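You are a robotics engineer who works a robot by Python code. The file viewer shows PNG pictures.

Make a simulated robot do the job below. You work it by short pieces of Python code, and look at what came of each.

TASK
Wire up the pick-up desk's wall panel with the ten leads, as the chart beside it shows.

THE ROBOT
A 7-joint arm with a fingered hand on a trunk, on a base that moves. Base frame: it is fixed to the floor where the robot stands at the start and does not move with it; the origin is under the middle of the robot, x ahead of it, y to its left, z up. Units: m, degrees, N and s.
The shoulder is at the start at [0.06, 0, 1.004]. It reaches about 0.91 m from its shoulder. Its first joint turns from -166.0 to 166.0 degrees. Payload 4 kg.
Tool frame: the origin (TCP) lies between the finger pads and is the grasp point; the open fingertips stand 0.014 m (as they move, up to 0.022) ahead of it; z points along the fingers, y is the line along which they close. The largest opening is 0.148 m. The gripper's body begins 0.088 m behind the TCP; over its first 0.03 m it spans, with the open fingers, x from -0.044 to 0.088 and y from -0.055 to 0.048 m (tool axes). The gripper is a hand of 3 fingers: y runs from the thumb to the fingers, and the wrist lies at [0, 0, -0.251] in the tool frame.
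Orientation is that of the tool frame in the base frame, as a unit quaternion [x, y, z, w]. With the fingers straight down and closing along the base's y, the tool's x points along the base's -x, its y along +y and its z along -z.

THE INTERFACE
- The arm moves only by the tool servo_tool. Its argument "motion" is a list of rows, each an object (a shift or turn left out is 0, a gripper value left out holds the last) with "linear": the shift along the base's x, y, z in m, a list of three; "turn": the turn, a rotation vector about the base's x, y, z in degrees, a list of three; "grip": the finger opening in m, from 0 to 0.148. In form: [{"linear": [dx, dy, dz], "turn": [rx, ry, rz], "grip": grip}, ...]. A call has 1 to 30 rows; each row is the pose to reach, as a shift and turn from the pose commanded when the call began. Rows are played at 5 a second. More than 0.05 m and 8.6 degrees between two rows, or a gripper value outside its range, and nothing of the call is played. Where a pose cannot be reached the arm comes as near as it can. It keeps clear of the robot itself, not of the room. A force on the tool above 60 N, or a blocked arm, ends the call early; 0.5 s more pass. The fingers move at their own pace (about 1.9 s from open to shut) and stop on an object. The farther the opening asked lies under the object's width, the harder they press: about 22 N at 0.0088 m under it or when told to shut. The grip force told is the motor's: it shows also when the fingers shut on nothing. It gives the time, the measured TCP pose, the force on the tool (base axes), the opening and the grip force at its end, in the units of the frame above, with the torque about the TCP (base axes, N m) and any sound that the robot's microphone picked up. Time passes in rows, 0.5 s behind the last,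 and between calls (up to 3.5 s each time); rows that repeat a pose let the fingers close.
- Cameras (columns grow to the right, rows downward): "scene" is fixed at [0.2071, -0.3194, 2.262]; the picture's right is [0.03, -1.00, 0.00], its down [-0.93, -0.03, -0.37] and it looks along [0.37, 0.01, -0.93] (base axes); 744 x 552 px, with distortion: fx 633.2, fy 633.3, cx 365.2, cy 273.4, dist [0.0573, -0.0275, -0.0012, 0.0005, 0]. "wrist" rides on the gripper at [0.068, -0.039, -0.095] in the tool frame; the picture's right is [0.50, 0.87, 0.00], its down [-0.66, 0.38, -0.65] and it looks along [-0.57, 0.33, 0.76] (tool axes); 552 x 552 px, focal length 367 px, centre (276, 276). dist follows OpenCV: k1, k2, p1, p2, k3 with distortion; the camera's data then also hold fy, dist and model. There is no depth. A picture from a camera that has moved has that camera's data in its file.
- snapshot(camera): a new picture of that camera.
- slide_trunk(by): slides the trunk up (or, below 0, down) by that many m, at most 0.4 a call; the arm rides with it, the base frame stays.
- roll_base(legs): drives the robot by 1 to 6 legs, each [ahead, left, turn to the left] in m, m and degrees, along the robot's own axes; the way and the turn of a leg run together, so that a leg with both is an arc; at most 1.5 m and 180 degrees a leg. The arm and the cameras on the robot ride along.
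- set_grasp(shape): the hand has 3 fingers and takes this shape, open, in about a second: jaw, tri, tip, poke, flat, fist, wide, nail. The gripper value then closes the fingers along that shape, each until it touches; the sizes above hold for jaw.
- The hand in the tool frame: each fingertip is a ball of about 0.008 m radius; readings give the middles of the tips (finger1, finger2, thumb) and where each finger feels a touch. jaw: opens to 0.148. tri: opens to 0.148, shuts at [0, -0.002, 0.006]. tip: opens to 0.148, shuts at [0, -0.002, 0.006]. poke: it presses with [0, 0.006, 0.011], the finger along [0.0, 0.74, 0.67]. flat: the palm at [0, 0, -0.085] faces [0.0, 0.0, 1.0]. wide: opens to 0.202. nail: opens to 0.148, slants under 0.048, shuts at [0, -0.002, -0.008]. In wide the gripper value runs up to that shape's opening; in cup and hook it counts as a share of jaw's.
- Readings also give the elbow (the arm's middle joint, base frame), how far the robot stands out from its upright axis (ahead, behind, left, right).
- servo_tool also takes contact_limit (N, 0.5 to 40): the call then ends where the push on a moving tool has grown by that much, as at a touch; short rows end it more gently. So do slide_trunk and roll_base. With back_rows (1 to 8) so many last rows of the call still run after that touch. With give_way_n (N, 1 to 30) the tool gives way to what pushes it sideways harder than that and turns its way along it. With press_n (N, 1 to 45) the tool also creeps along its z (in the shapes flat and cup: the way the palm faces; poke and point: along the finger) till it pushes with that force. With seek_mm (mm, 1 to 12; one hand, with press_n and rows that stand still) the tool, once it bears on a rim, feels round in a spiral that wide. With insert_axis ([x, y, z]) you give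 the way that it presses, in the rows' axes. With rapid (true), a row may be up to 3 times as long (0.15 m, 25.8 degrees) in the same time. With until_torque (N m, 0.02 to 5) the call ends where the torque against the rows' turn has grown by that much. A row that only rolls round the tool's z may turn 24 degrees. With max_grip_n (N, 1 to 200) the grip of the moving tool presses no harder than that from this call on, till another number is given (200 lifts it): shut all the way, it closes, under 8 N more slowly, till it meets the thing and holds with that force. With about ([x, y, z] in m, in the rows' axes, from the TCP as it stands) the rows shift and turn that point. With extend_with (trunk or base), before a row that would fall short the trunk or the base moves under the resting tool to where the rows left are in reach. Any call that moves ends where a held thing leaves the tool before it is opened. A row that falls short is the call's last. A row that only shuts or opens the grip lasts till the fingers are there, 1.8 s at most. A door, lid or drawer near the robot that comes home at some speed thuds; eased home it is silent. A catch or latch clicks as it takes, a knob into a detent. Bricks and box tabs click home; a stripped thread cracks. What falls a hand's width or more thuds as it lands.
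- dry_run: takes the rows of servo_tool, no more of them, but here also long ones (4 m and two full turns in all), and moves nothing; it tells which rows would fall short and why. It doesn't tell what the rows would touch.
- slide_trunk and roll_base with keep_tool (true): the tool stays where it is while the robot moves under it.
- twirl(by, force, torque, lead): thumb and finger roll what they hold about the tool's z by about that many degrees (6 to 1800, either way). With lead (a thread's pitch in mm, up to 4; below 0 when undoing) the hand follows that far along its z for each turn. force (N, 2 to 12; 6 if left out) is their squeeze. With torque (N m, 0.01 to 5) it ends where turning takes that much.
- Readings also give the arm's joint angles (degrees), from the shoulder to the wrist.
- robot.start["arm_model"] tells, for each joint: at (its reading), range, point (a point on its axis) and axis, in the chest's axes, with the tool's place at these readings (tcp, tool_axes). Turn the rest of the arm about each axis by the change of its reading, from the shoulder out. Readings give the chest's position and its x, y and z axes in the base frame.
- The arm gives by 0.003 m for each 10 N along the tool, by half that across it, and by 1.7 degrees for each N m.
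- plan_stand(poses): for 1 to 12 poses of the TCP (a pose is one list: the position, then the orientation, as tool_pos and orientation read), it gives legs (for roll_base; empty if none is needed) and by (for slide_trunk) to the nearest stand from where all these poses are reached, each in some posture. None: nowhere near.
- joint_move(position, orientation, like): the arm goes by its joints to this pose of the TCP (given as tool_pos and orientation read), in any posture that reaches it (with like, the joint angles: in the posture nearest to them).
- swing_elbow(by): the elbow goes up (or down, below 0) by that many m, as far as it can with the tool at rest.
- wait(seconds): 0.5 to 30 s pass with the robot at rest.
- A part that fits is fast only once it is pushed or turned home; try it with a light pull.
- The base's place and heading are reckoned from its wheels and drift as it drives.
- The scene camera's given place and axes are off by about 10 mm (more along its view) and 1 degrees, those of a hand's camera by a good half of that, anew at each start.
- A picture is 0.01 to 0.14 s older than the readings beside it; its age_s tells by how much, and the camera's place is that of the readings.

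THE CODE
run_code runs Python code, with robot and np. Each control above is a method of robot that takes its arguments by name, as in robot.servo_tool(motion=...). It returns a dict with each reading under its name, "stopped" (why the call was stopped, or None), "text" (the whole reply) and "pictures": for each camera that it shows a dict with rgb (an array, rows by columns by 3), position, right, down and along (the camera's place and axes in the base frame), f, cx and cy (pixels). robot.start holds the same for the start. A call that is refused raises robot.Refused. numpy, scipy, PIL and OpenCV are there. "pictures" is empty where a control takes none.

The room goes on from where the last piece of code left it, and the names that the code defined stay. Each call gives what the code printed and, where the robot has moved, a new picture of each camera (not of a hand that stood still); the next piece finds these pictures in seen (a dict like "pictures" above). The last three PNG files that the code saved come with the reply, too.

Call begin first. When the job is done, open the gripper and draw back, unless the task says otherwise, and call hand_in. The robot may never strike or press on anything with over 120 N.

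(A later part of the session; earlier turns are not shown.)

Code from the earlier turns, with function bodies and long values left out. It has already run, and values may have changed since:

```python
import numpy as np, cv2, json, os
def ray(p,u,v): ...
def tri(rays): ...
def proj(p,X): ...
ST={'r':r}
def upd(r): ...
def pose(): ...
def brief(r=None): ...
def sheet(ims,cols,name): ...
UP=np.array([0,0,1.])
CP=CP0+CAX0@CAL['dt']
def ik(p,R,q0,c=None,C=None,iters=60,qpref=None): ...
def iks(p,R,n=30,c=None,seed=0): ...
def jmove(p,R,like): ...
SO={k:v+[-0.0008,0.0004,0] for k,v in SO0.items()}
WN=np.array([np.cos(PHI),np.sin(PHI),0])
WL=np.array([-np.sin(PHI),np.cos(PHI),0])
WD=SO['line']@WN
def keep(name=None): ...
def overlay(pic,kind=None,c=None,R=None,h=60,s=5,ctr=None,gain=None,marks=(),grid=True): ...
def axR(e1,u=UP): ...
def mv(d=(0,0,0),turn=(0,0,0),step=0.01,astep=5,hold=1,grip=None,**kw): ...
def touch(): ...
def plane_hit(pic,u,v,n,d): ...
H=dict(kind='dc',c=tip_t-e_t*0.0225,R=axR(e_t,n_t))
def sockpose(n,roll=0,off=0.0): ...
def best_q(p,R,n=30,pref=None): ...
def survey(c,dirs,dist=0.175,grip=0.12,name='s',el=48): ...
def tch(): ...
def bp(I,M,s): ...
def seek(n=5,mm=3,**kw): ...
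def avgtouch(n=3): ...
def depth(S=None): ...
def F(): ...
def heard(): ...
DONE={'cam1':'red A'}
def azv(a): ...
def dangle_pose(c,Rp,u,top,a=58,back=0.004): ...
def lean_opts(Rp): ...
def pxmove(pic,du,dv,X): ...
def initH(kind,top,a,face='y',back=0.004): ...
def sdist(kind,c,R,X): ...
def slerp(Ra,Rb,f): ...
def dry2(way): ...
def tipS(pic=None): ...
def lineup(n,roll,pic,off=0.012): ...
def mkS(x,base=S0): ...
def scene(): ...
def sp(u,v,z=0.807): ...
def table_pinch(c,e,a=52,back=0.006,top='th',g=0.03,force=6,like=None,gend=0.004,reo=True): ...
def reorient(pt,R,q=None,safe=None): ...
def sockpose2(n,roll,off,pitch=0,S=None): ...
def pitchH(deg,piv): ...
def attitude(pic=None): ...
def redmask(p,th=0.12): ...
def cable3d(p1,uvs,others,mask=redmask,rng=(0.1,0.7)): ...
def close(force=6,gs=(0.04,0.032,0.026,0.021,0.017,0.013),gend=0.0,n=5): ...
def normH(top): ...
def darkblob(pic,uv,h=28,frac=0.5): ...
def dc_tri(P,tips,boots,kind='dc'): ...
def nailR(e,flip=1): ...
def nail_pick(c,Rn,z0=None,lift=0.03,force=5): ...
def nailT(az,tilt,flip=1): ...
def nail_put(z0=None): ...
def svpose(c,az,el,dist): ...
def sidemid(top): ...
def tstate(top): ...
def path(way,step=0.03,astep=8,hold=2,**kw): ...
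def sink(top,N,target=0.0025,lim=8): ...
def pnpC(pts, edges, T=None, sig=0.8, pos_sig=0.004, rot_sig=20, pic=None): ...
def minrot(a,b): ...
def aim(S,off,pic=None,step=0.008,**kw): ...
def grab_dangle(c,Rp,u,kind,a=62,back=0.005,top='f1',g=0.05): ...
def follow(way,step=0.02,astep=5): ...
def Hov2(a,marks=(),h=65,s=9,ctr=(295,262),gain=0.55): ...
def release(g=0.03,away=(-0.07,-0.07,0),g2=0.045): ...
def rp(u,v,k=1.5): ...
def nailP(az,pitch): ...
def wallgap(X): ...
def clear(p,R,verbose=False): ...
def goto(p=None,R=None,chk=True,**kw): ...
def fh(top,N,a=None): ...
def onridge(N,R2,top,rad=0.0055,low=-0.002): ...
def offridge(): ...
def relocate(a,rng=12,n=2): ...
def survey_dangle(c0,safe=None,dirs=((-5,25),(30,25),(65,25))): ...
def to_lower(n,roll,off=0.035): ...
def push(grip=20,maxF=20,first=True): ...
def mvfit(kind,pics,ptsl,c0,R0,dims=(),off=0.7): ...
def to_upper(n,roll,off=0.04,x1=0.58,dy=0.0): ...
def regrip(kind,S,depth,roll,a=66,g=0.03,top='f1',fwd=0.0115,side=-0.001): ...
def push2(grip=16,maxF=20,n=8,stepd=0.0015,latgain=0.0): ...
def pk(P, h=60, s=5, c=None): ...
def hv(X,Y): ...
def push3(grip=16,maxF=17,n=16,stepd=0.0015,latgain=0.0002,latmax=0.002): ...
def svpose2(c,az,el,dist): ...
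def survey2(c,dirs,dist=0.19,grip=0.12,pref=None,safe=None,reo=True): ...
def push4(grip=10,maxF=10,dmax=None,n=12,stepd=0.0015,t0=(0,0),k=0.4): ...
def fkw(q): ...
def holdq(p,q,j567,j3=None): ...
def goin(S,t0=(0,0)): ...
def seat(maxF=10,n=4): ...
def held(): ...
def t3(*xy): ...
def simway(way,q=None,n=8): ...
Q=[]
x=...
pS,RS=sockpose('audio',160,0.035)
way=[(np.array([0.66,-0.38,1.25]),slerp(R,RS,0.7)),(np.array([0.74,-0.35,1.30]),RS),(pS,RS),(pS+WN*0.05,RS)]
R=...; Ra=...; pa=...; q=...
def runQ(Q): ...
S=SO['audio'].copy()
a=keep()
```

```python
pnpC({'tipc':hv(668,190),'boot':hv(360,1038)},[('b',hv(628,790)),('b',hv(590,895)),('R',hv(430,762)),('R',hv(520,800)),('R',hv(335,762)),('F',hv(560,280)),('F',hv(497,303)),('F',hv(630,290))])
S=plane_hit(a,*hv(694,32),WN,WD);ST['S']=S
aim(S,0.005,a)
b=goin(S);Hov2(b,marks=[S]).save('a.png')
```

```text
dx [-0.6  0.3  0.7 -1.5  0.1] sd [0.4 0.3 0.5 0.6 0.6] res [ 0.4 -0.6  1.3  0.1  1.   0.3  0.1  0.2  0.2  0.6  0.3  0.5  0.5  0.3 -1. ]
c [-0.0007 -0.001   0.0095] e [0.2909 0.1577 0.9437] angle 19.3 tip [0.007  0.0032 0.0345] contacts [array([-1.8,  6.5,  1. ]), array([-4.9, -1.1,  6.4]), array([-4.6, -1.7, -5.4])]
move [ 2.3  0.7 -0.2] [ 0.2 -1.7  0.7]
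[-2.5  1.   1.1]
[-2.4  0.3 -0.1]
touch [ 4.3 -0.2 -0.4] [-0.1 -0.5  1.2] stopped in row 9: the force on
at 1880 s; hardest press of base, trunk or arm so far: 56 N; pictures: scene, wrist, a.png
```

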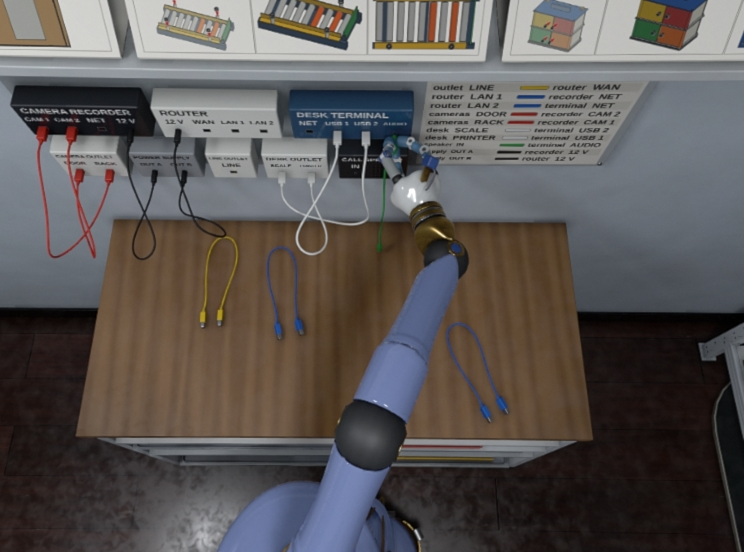

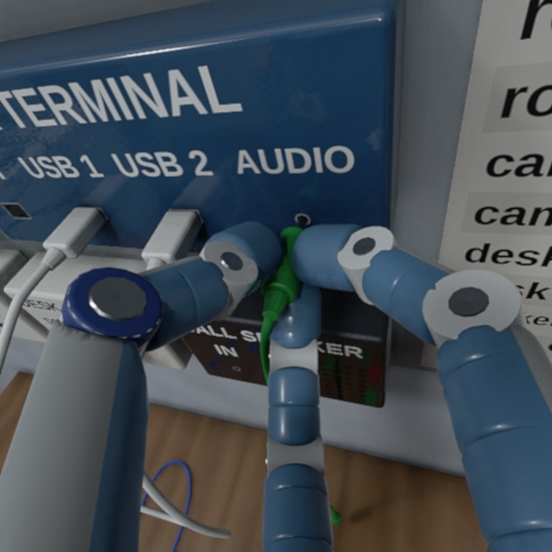

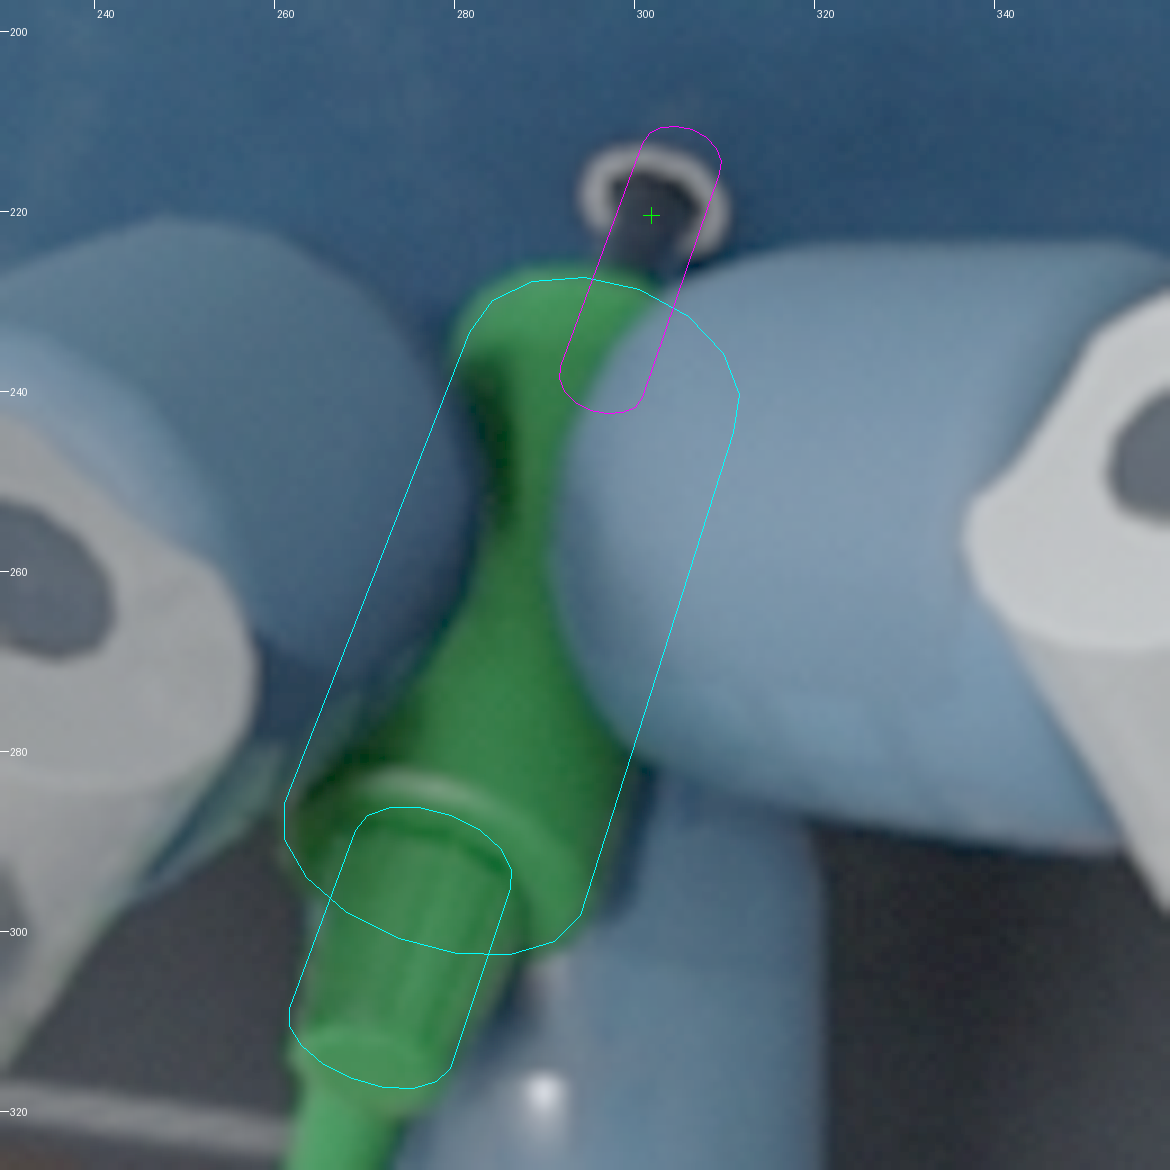

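```python
ok,b=push4(grip=16,maxF=16,t0=(-0.3,0),n=16,dmax=19)
Hov2(b,marks=[S]).save('a.png')
```

```text
start [ 4.2 -0.3 -0.2] [-0.5 -0.3  0.5]
0 [ 4.4 -0.4  0. ] [-1.2 -3.5  1. ] 15.8 []  [[4.6, 3.1, 8.8], [-6.1, 2.9, 4.3], [-1.1, -5.8, 5.2]]
1 [ 4.4 -1.3  0.5] [-3.3 -1.8  0.8] 15.7 []  [[5.1, 2.3, 9.6], [-6.0, 3.1, 4.5], [-0.5, -7.5, 4.9]]
2 [ 6.5 -1.7 -0.3] [-3.3 -1.8  1.9] 15.7 []  [[5.3, 1.5, 7.9], [-5.4, 3.3, 4.5], [-1.7, -6.5, 4.6]]
3 [ 7.4 -0.2  0.9] [-4.8 -3.5  1.5] 15.5 []  [[3.3, 2.7, 8.9], [-5.1, 2.1, 4.4], [-1.0, -6.9, 4.6]]
4 [ 8.6 -1.1  0.8] [-5.1 -3.3  0.7] 15.8 []  [[4.3, 2.4, 8.7], [-5.9, 2.8, 4.6], [-0.8, -6.6, 4.8]]
5 [ 9.4 -0.9  0.7] [-8.2 -3.2  0.8] 16.4 []  [[4.7, 2.9, 9.3], [-6.0, 2.9, 4.2], [-0.6, -7.6, 4.7]]
6 [ 9.7 -1.   1.7] [-10.4  -2.8   0.7] 16.3 []  [[3.6, 2.8, 9.3], [-6.1, 3.3, 4.4], [-1.2, -7.6, 5.3]]
7 [ 9.7 -1.4  1. ] [-11.5  -3.4   1.8] 16.1 []  [[4.4, 3.3, 9.1], [-6.0, 3.1, 4.7], [-1.0, -6.7, 5.0]]
8 [10.  -1.5  0.1] [-11.1  -4.5   2.8] 16.3 []  [[5.3, 0.9, 7.9], [-6.1, 3.2, 3.4], [-1.3, -6.6, 4.8]]
9 [12.6 -1.1 -0.2] [-10.8  -4.6   4.4] 16.2 ['heard: snap']  [[5.0, 1.7, 8.8], [-5.7, 3.2, 4.1], [-1.1, -7.3, 5.3]]
seated [13.9 -1.   0.5] [-3.7 -5.   4.1]
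at 1888 s; hardest press of base, trunk or arm so far: 56 N; pictures: scene, wrist, a.png
```

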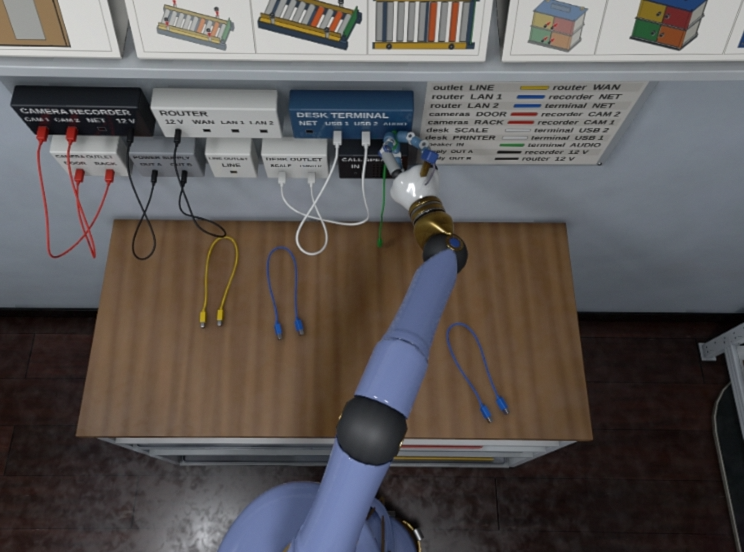

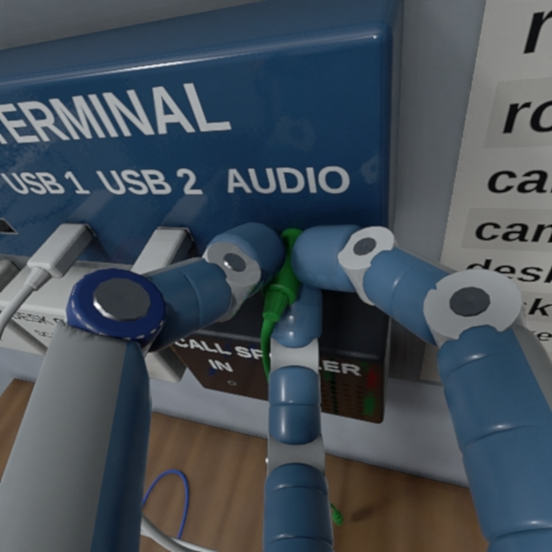

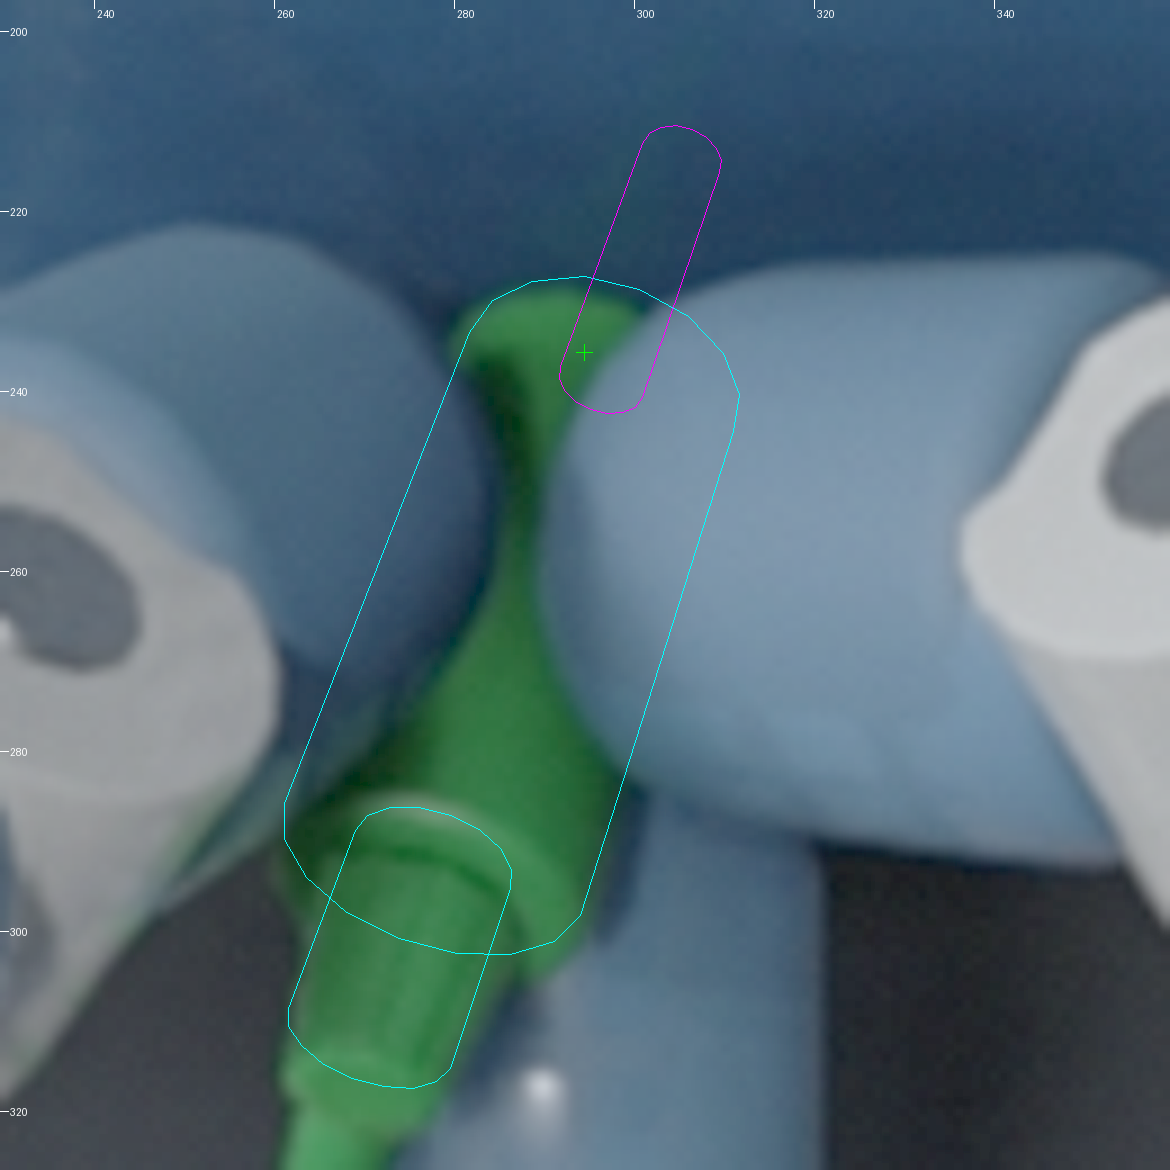

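```python
mv(-WL*0.002+UP*0.0015,hold=1);print(F())
seat(9);DONE['audio']='green'
j,k=release(g=0.022,away=(-0.05,-0.05,0.0),g2=0.045)
sheet([overlay(x,'jack',SO['audio']-WN*0.0125,axR(WN),h=60,s=6) for x in (j,k)],2,'a.png')
```

```text
[-6.5 -2.7  2.3]
[14.5 -1.4  0.9] [-8.  -1.   1.1] []
[14.7 -1.4  1.1] [-11.8  -1.2   1.4] []
eased [-2.5 -1.7  0.9]
open [-0.7 -0.6 -0.4] None
withdrawn None []
at 1897 s; hardest press of base, trunk or arm so far: 56 N; pictures: scene, wrist, a.png
```

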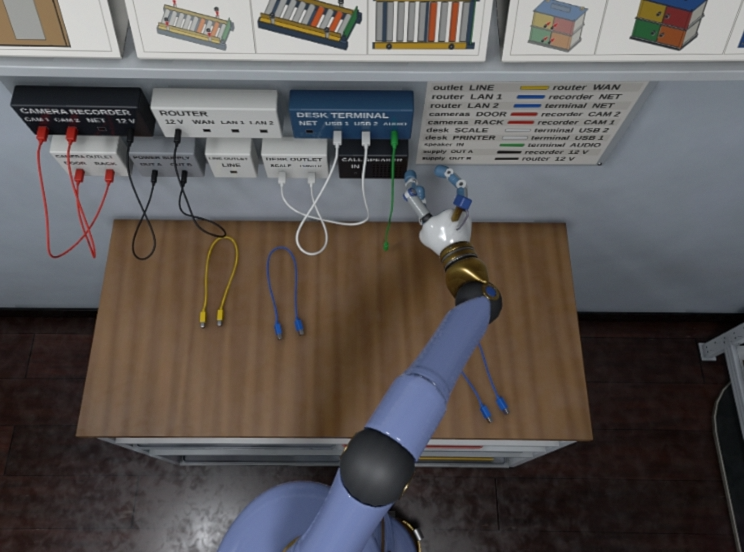

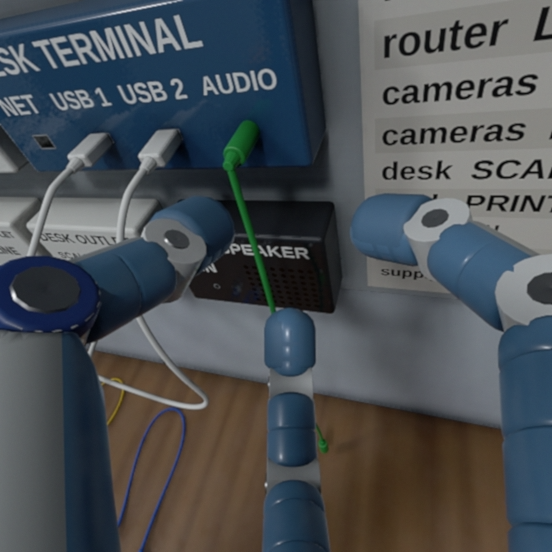

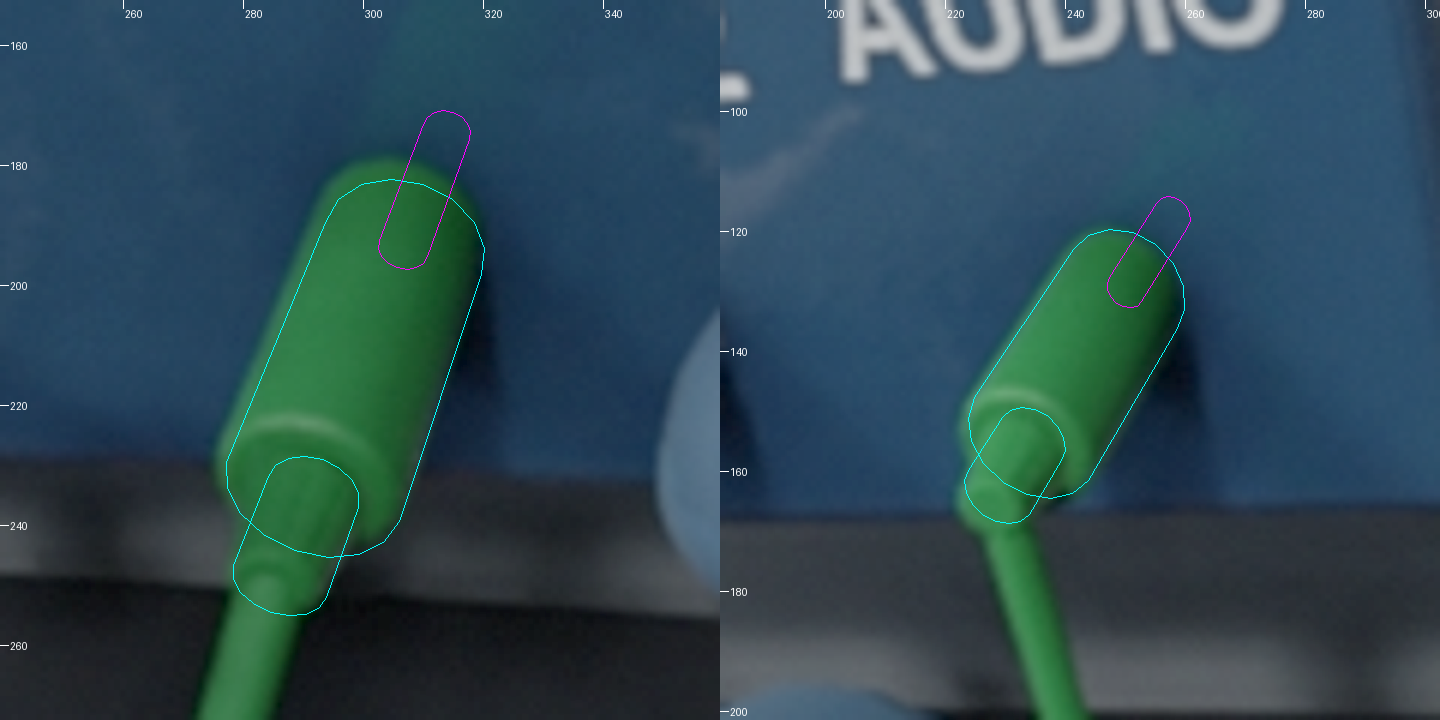

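```python
c0,err=tri([ray(k,323,444),ray(scene(),386,246)]);print(c0,err)
p,R=pose();goto([0.66,-0.42,1.15],R,grip=0.08)
upd(robot.slide_trunk(by=-0.12));print(ST['r']['chest position'])
for d in ((-30,22),(0,22),(30,20)):
    pp,RR=svpose(c0,d[0],d[1],0.23);print(pp,clear(pp,RR), len(iks(pp,RR)))
for az in (150,180,200):
  for aa in (55,62):
    pg,Rg=dangle_pose(c0+[0,0,0.005],axR(-UP,WN),azv(az),'f1',a=aa);L=iks(pg,Rg);print(az,aa,len(L),round(clear(pg,Rg),3),[l[1].round(0).tolist() for l in L if abs(l[1][2])<45 and abs(l[1][4])<90][:2])
```

```text
[ 0.8678 -0.2998  0.8055] [0.006503011126790079, 0.006503011126790118]
[0.0632, -0.2346, 1.0176]
[ 0.783  -0.2446  0.8486] 0.06135605854074713 28
[ 0.7668 -0.2944  0.8486] 0.06135605854074713 25
[ 0.7763 -0.3463  0.8451] 0.05386117501999113 26
150 55 26 0.041 [[-5.0, 63.0, -14.0, 56.0, -12.0, 33.0, -78.0], [7.0, 63.0, 12.0, 56.0, -46.0, 38.0, -61.0]]
150 62 25 0.05 [[-1.0, 67.0, -10.0, 43.0, -7.0, 46.0, -85.0], [16.0, 71.0, 40.0, 43.0, -62.0, 56.0, -67.0]]
180 55 26 0.041 [[20.0, 61.0, 24.0, 63.0, -31.0, 26.0, -108.0], [22.0, 62.0, 27.0, 63.0, -37.0, 27.0, -105.0]]
180 62 25 0.05 [[14.0, 64.0, 13.0, 50.0, -13.0, 39.0, -121.0], [24.0, 69.0, 41.0, 50.0, -47.0, 44.0, -106.0]]
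200 55 24 0.041 [[31.0, 69.0, 43.0, 56.0, -31.0, 35.0, -140.0], [29.0, 67.0, 38.0, 56.0, -24.0, 34.0, -143.0]]
200 62 23 0.05 [[26.0, 72.0, 42.0, 43.0, -31.0, 49.0, -140.0], [24.0, 71.0, 35.0, 43.0, -23.0, 48.0, -143.0]]
at 1900 s; hardest press of base, trunk or arm so far: 56 N; pictures: scene, wrist
```

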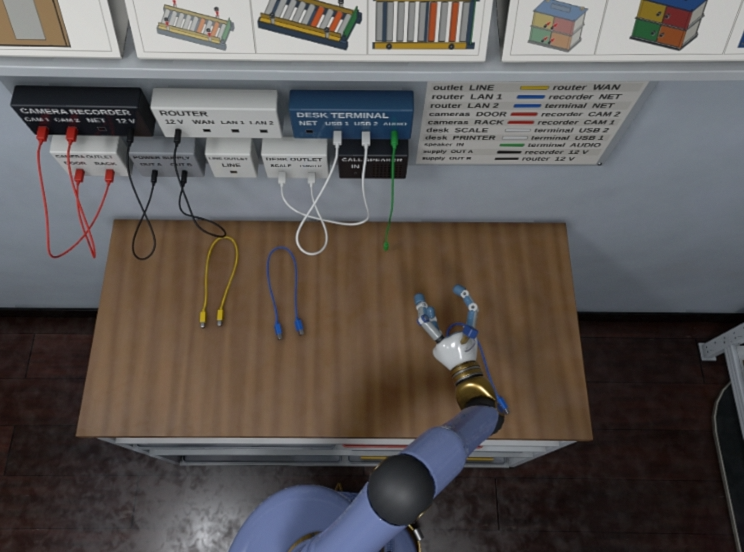

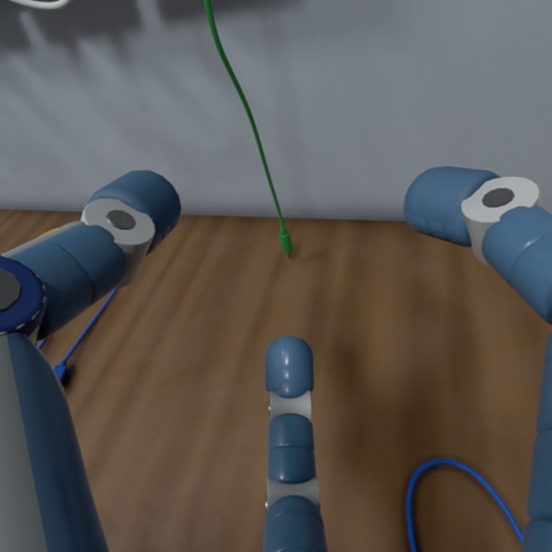

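```python
w=keep();c0,err=tri([ray(k,322,442),ray(w,286,241),ray(scene(),386,246)]);print(c0,err)
p,R=svpose(c0,-25,28,0.24)
reorient(p,R,best_q(p,R,pref=[0,40,0,100,0,30,-60]),safe=[0.60,-0.36,1.0])
P=survey(c0,[(-25,28),(5,26),(35,24)],dist=0.24,grip=0.09);brief()
sheet([overlay(p,ctr=proj(p,c0),h=60,s=5) for p in P],3,'a.png')
```

```text
[ 0.8588 -0.3022  0.8386] [0.007571314046932848, 0.003458951736880852, 0.010496534711741294]
J [5.2, 10.9, -10.8, 104.8, -3.1, 44.1, -46.7] 
stop None pos [0.7668, -0.3593, 0.8914] q [-0.044, 0.975, 0.116, 0.182] F [-0.2, -0.1, 0.2] gap 0.0898 gf 0.0 J [34.2, 50.7, 25.8, 65.1, -0.1, 51.3, -112.9]
at 1911 s; hardest press of base, trunk or arm so far: 56 N; pictures: scene, wrist, a.png
```

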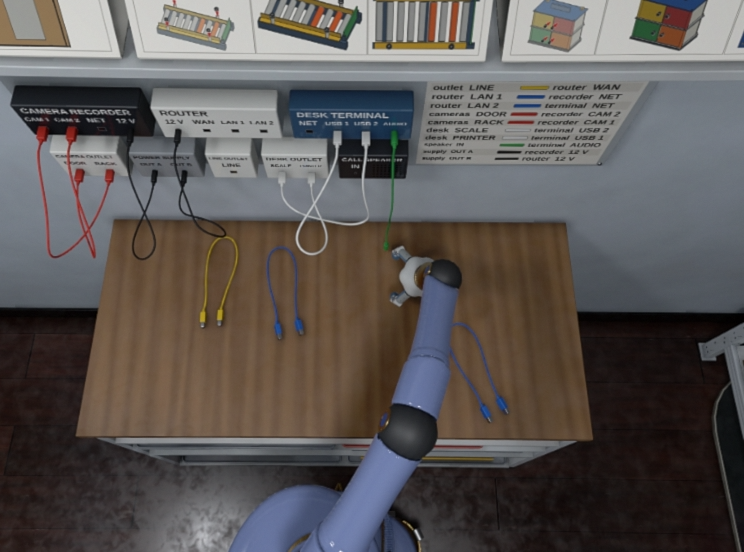

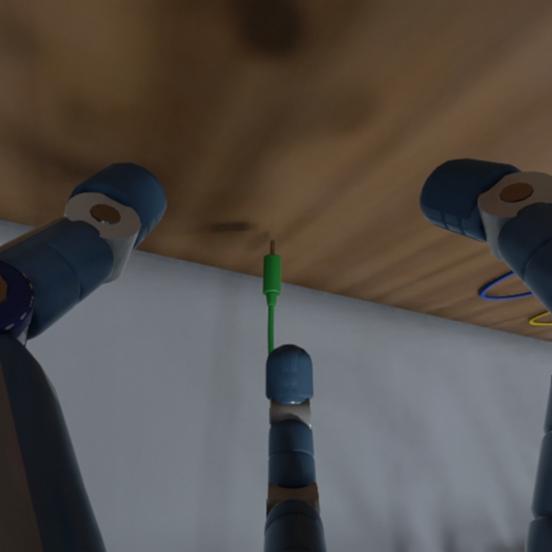

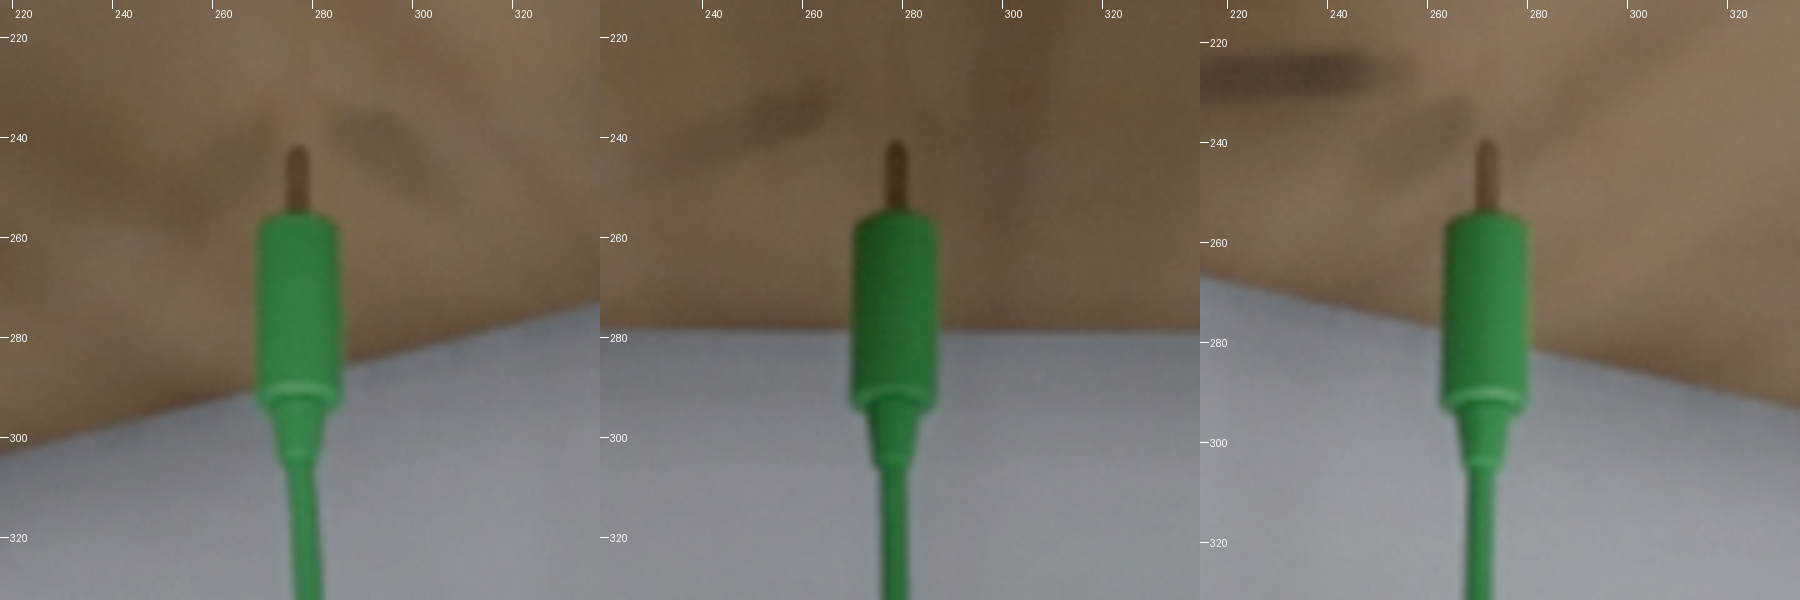

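```python
f=pk(P,c=c0)
c,e=dc_tri(P,[f(0,298,157),f(1,896,153),f(2,1487,151)],[f(0,297,460),f(1,893,462),f(2,1482,466)],'jack');print(c,e)
print('w1 corner',tri([ray(k,204,405),ray(scene(),362,222)]),SO['spk'])
Rp=axR(e,WN);initH('jack','f1',68)
for az in (180,200):
  pg,Rg=dangle_pose(c,Rp,azv(az),'f1',a=60,back=0.004);print(az,pg,clear(pg,Rg))
  q,er,_=ik(pg,Rg,np.array(ST['r']['joint angles']));print(q.round(0),er)
  for roll in (150,180,210):
    pS,RS=sockpose('spk',roll,0.035);qq=q.copy();pa,Ra=pg,Rg;m6=99
    for p,R in [(np.array([0.82,-0.31,0.90]),slerp(Rg,RS,0.3)),(np.array([0.80,-0.31,1.02]),slerp(Rg,RS,0.8)),(pS+[-0.01,-0.03,-0.03],RS),(pS+WN*0.05,RS)]:
        for t in np.linspace(0.1,1,10): qq,er,_=ik(pa+(p-pa)*t,slerp(Ra,R,t),qq);m6=min(m6,abs(qq[5]))
        pa,Ra=p,R
    print('  ',roll,qq.round(0),round(er,4),round(m6))
```

```text
tip [ 0.8602 -0.3033  0.8152] boot [ 0.8606 -0.3037  0.8605] len 0.0453 err [0.0003 0.0001 0.0002] [0.0002 0.0003 0.0003] az 138.1
[ 0.8604 -0.3035  0.84  ] [-0.0093  0.0083 -0.9999]
w1 corner (array([ 0.7946, -0.2457,  1.0824]), [0.004720023515792875, 0.0047200235157928054]) [ 0.8872 -0.2283  1.1343]
180 [ 0.858  -0.3036  0.8483] 0.07738407578879539
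[  17.   59.   18.   56.  -17.   38. -119.] 0.00019100722937742784
   150 [ -19.   46.  -55.   78.  -56.  -59. -159.] 0.0 1
   180 [   3.   39.  -18.   81.  -55.  -54. -156.] 0.0 0
   210 [  12.   42.   -3.   85.  -42.  -59. -147.] 0.0 1
200 [ 0.8581 -0.3044  0.8483] 0.07692465151342034
[  25.   65.   31.   48.  -15.   45. -146.] 5.242962115011377e-05
   150 [ -19.   46.  -55.   78.  -56.  -59. -159.] 0.0 2
   180 [  19.   38.    7.   81.  -62.  -46. -163.] 0.0001 2
   210 [  42.   50.   45.   85.  -54.  -41. -167.] 0.0 2
at 1911 s; hardest press of base, trunk or arm so far: 56 N; pictures: none, as the robot has not moved
```

```python
a=grab_dangle(c,Rp,azv(180),'jack',a=60,back=0.004,g=0.045)
Hov2(a).save('a.png')
```

```text
every row is in reach
stop None pos [0.8574, -0.3048, 0.8474] q [-0.247, 0.934, -0.063, 0.248] F [-0.7, 0.3, -0.2] gap 0.0444 gf 0.0 J [17.3, 59.1, 18.4, 56.2, -17.7, 37.3, -118.0]
at 1916 s; hardest press of base, trunk or arm so far: 56 N; pictures: scene, wrist, a.png
```

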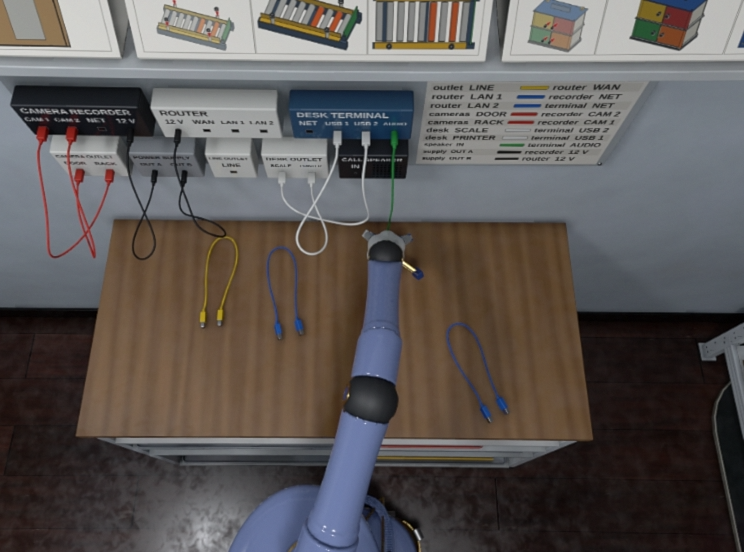

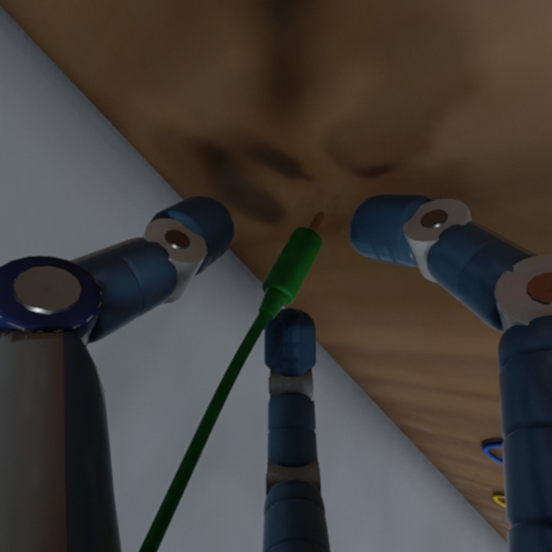

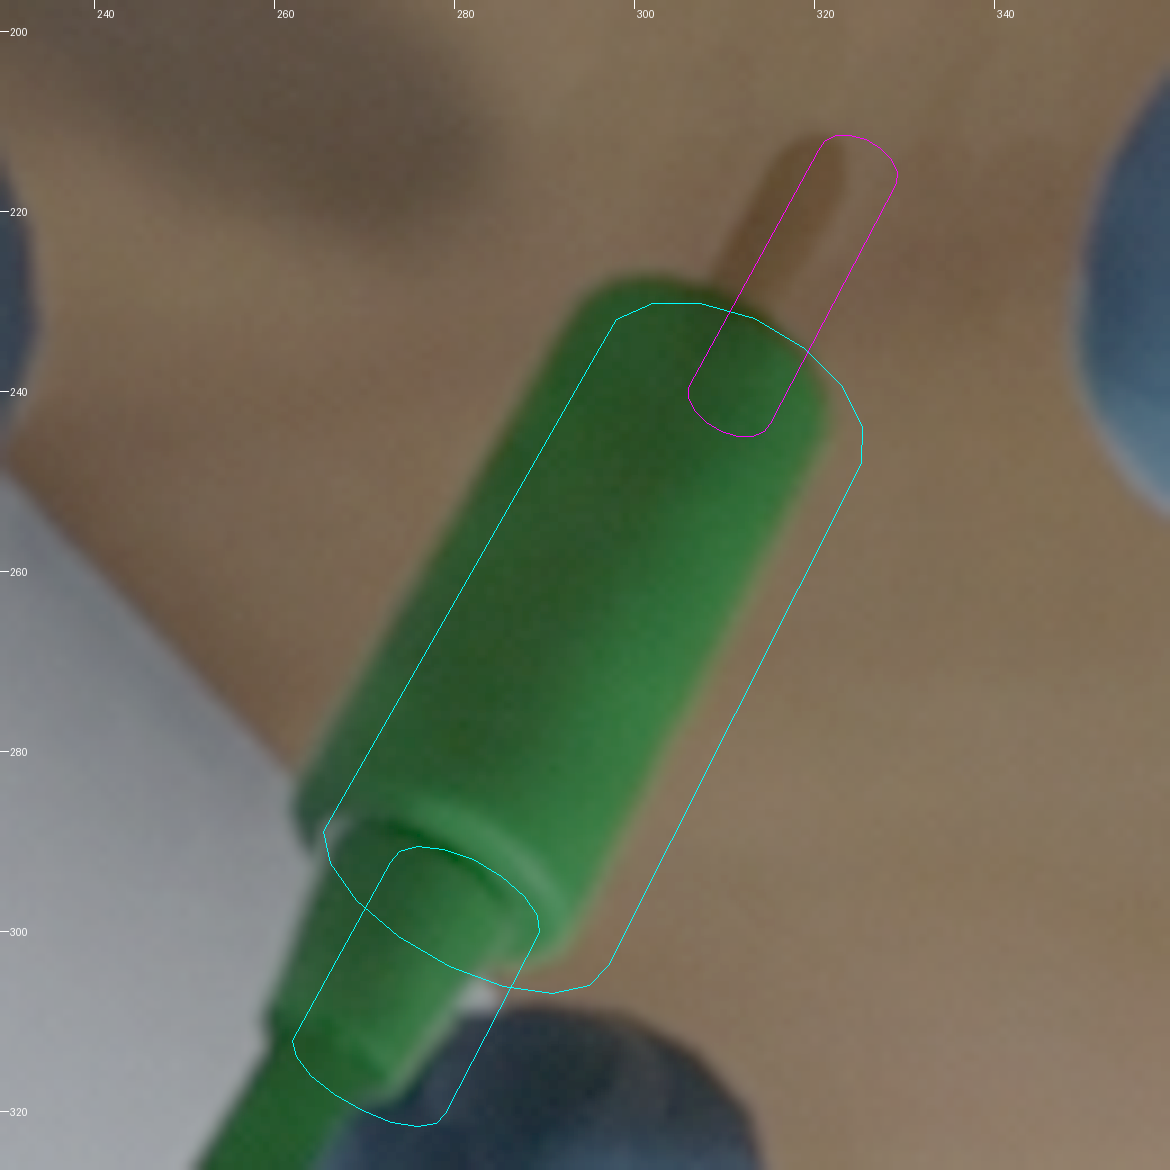

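```python
close(8);initH('jack','f1',68);a=keep();Hov2(a).save('a.png')
q=np.array(ST['r']['joint angles']);Q=[]
for p,j,j3 in (((0.84,-0.315,0.885),(-22,15,-120),14),((0.82,-0.32,0.93),(-30,-10,-122),10),((0.80,-0.32,0.99),(-42,-38,-135),6),((0.80,-0.31,1.05),(-52,-58,-150),2)):
    q=holdq(np.array(p),q,j,j3);x,R,P_=fkw(q);Q.append(q.copy());print(q.round(0),x.round(3),'wrist',P_[5].round(2),'cam',(x+R.apply(CP)).round(2),'e',(R*H['R']).apply([1,0,0]).round(2),'y',(R*H['R']).apply([0,1,0]).round(2),round(clear(x,R),3))
pS,RS=sockpose('spk',185,0.03)
way=[(pS+[-0.005,-0.06,-0.02],RS),(pS,RS),(pS+WN*0.045,RS)]
pa,Ra=x,R
for p,R in way:
    for t in np.linspace(0.1,1,10): q,er,_=ik(pa+(p-pa)*t,slerp(Ra,R,t),q)
    print(q.round(0),er);pa,Ra=p,R
```

```text
tips [[0.0106, 0.006, 0.0042], [-0.0097, 0.0059, 0.0045], [-0.0006, -0.0129, 0.0041]] touch [[0.0048, 0.0032, 0.0061], [-0.0059, 0.0021, 0.0045], [-0.001, -0.0059, 0.0043]] gap 0.0154 gf 6.4 F [0.0, 0.1, -0.1] [0.02, -0.11, -0.01] stop None
[  18.   47.   14.   78.  -22.   15. -120.] [ 0.84  -0.315  0.885] wrist [ 0.67 -0.31  1.07] cam [ 0.76 -0.39  0.94] e [ 0.34 -0.1  -0.94] y [-0.94 -0.14 -0.32] 0.108
[  20.   38.   10.   95.  -30.  -10. -122.] [ 0.82 -0.32  0.93] wrist [ 0.61 -0.32  1.07] cam [ 0.74 -0.4   0.97] e [ 0.58 -0.13 -0.8 ] y [-0.79 -0.34 -0.52] 0.142
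[  23.   34.    6.  105.  -42.  -38. -135.] [ 0.8  -0.32  0.99] wrist [ 0.56 -0.36  1.06] cam [ 0.73 -0.41  1.03] e [ 0.84 -0.09 -0.53] y [-0.44 -0.68 -0.59] 0.17
[  24.   36.    2.  101.  -52.  -58. -150.] [ 0.8  -0.31  1.05] wrist [ 0.57 -0.4   1.06] cam [ 0.74 -0.4   1.1 ] e [ 0.98  0.03 -0.2 ] y [-0.06 -0.9  -0.43] 0.131
[  22.   36.   -1.   91.  -60.  -59. -161.] 0.00019836284339784437
[  17.   32.    1.   93.  -55.  -54. -164.] 0.00016194246346225245
[  16.   39.    1.   82.  -57.  -49. -159.] 3.379942939580412e-05
at 1920 s; hardest press of base, trunk or arm so far: 56 N; pictures: scene, wrist, a.png
```

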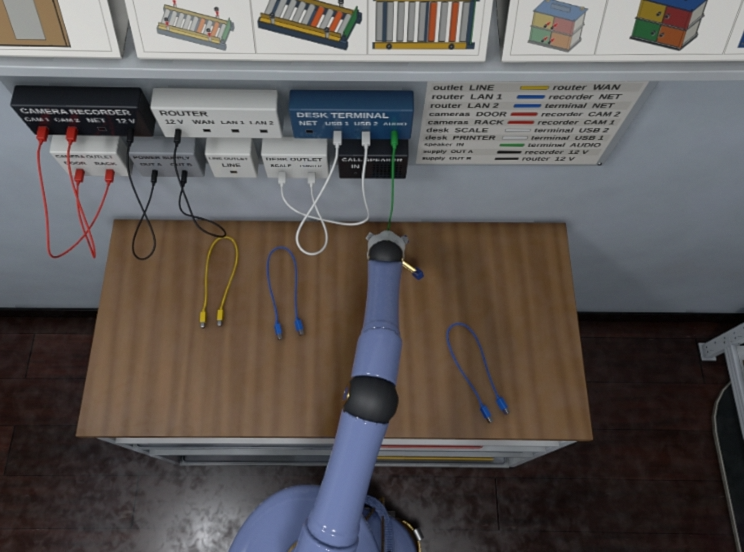

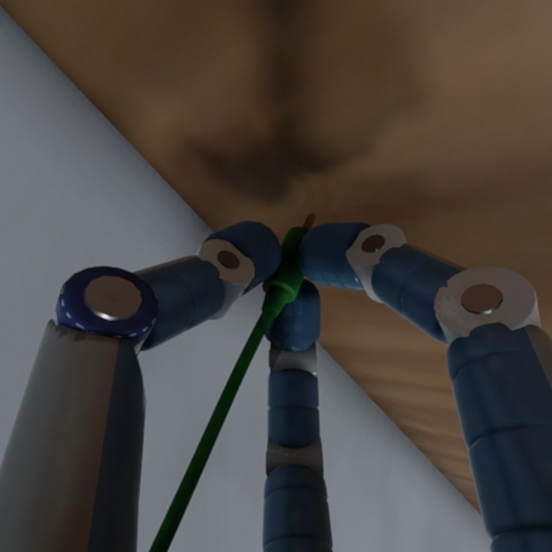

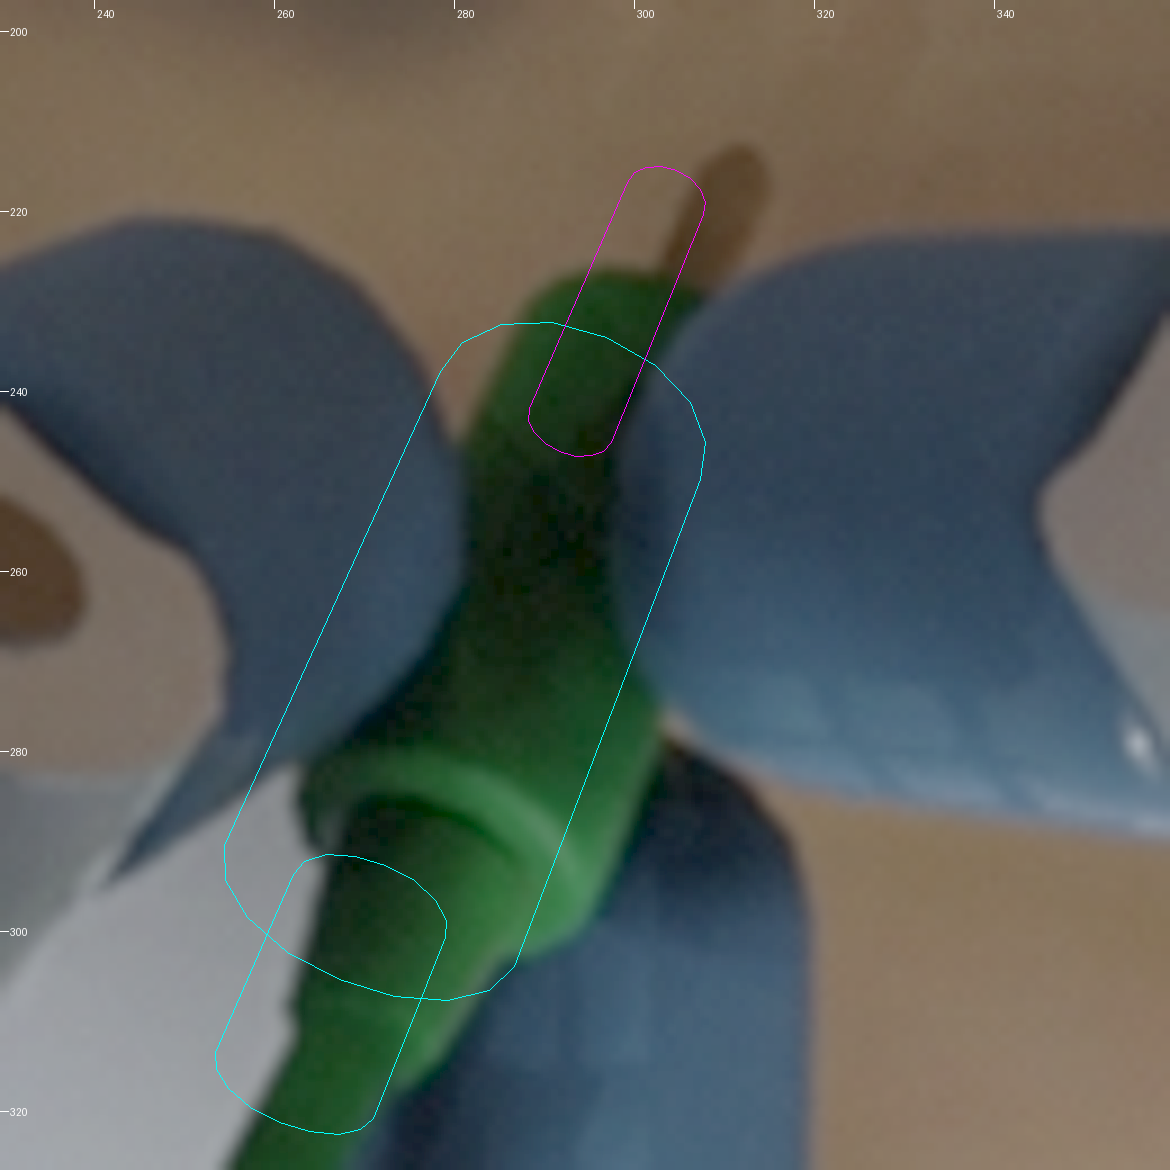

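```python
pnpC({'tipc':hv(735,178),'boot':hv(352,1045)},[('n',hv(672,238)),('n',hv(750,240)),('b',hv(655,765)),('b',hv(605,890)),('b',hv(480,410)),('R',hv(430,765)),('R',hv(520,800)),('R',hv(335,770)),('F',hv(600,268)),('F',hv(540,292)),('F',hv(680,282))])
pS,RS=sockpose('spk',195,0.03)
if runQ(Q):
    way=[(pS+[-0.015,-0.05,-0.02],RS)]
    t=dry2(way);print(t)
    if 'every row' in t: follow(way);brief()
```

```text
dx [ 3.8  1.2 -0.3  0.3  1.7] sd [0.3 0.2 0.5 0.6 0.6] res [ 0.6 -0.9  1.6 -0.3 -1.3 -1.   0.5  0.4 -0.4  0.3  0.5  0.6  1.1  0.7  0.9 -0.4 -0.2 -3.1]
c [ 0.0007 -0.0006  0.0084] e [0.3513 0.1969 0.9153] angle 23.7 tip [0.01   0.0047 0.0326] contacts [array([0.1, 5.9, 1.2]), array([-5.3, -2.5,  5.6]), array([-5.4, -2.2, -3.8])]
[18.7, 46.9, 14.7, 78.4, -23.7, 15.0, -118.5] None [[4.9, 2.8, 6.2], [-6.3, 3.0, 4.1], [-1.6, -8.2, 3.9]] [ 0.4  0.5 -0.2]
[19.5, 37.9, 9.7, 95.4, -30.1, -10.0, -121.9] None [[4.8, 2.5, 5.3], [-7.1, 2.7, 4.1], [-0.3, -8.0, 4.4]] [-0.9 -1.1  0.2]
[23.6, 33.9, 6.4, 105.0, -42.2, -37.6, -134.9] None [[4.3, 2.3, 5.7], [-6.5, 2.1, 4.6], [-1.0, -7.8, 3.9]] [ 0.   0.4 -0.2]
[23.6, 36.1, 1.1, 101.0, -52.0, -58.3, -149.7] None [[5.4, 1.7, 6.9], [-5.7, 1.6, 3.9], [-0.8, -7.9, 4.3]] [-0.3  0.1 -1. ]
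every row is in reach
[[4.4, 2.0, 6.1], [-5.8, 1.7, 4.1], [-0.6, -8.1, 4.0]] 7.8 0.0145 [-0.5  0.2  0.6]
stop None pos [0.8094, -0.2869, 1.1143] q [0.617, -0.26, 0.463, -0.58] F [-0.5, 0.2, 0.6] gap 0.0145 gf 7.8 J [22.6, 36.1, 0.2, 93.9, -56.4, -64.1, -155.9]
at 1925 s; hardest press of base, trunk or arm so far: 56 N; pictures: scene, wrist
```

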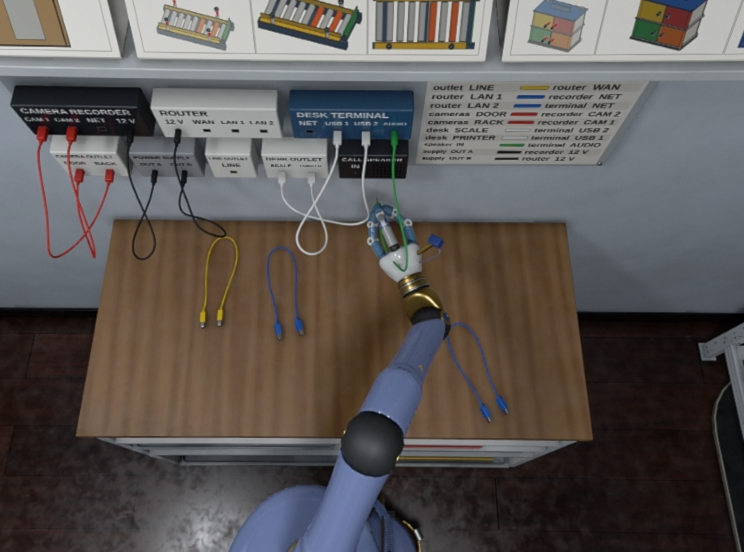

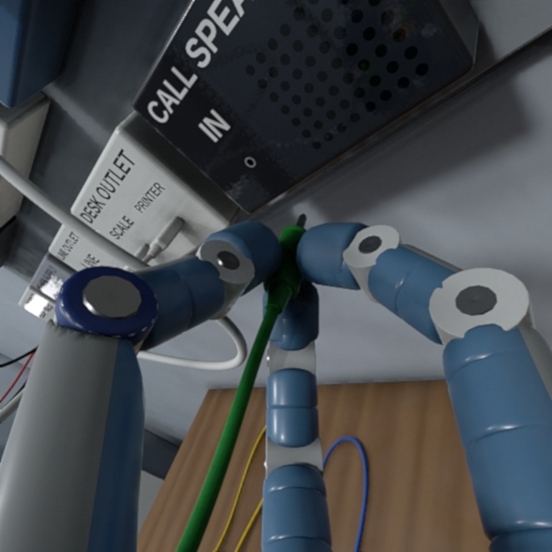

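```python
a=keep();relocate(a,8);print(proj(a,SO['spk']))
pS,RS=sockpose('spk',195,0.022)
goto(pS+[0,-0.03,0],RS,step=0.012);r=goto(pS,RS,step=0.008,hold=2);touch();a=keep();print(proj(a,SO['spk']))
overlay(a,'jack',a['tp']+a['tR'].apply(H['c']),a['tR']*H['R'],h=80,s=7,ctr=(295,245),gain=0.5,marks=[SO['spk']]).save('a.png')
```

```text
locate n,t,z [-0.08  0.45 -0.23 -0.2 ] ncc 0.87 px 15549
locate n,t,z [-0.07  0.06  0.    0.01] ncc 0.87 px 15594
[250.2438 161.7107]
tips [[0.0094, 0.0059, 0.0054], [-0.0105, 0.0062, 0.0047], [-0.0006, -0.0129, 0.0041]] touch [[0.0044, 0.0017, 0.0054], [-0.006, 0.0023, 0.006], [-0.001, -0.0071, 0.0049]] gap 0.0114 gf 5.1 F [0.0, 0.3, -0.5] [0.21, -0.07, -0.26] stop None
[330.3168 178.8887]
at 1928 s; hardest press of base, trunk or arm so far: 56 N; pictures: scene, wrist, a.png
```

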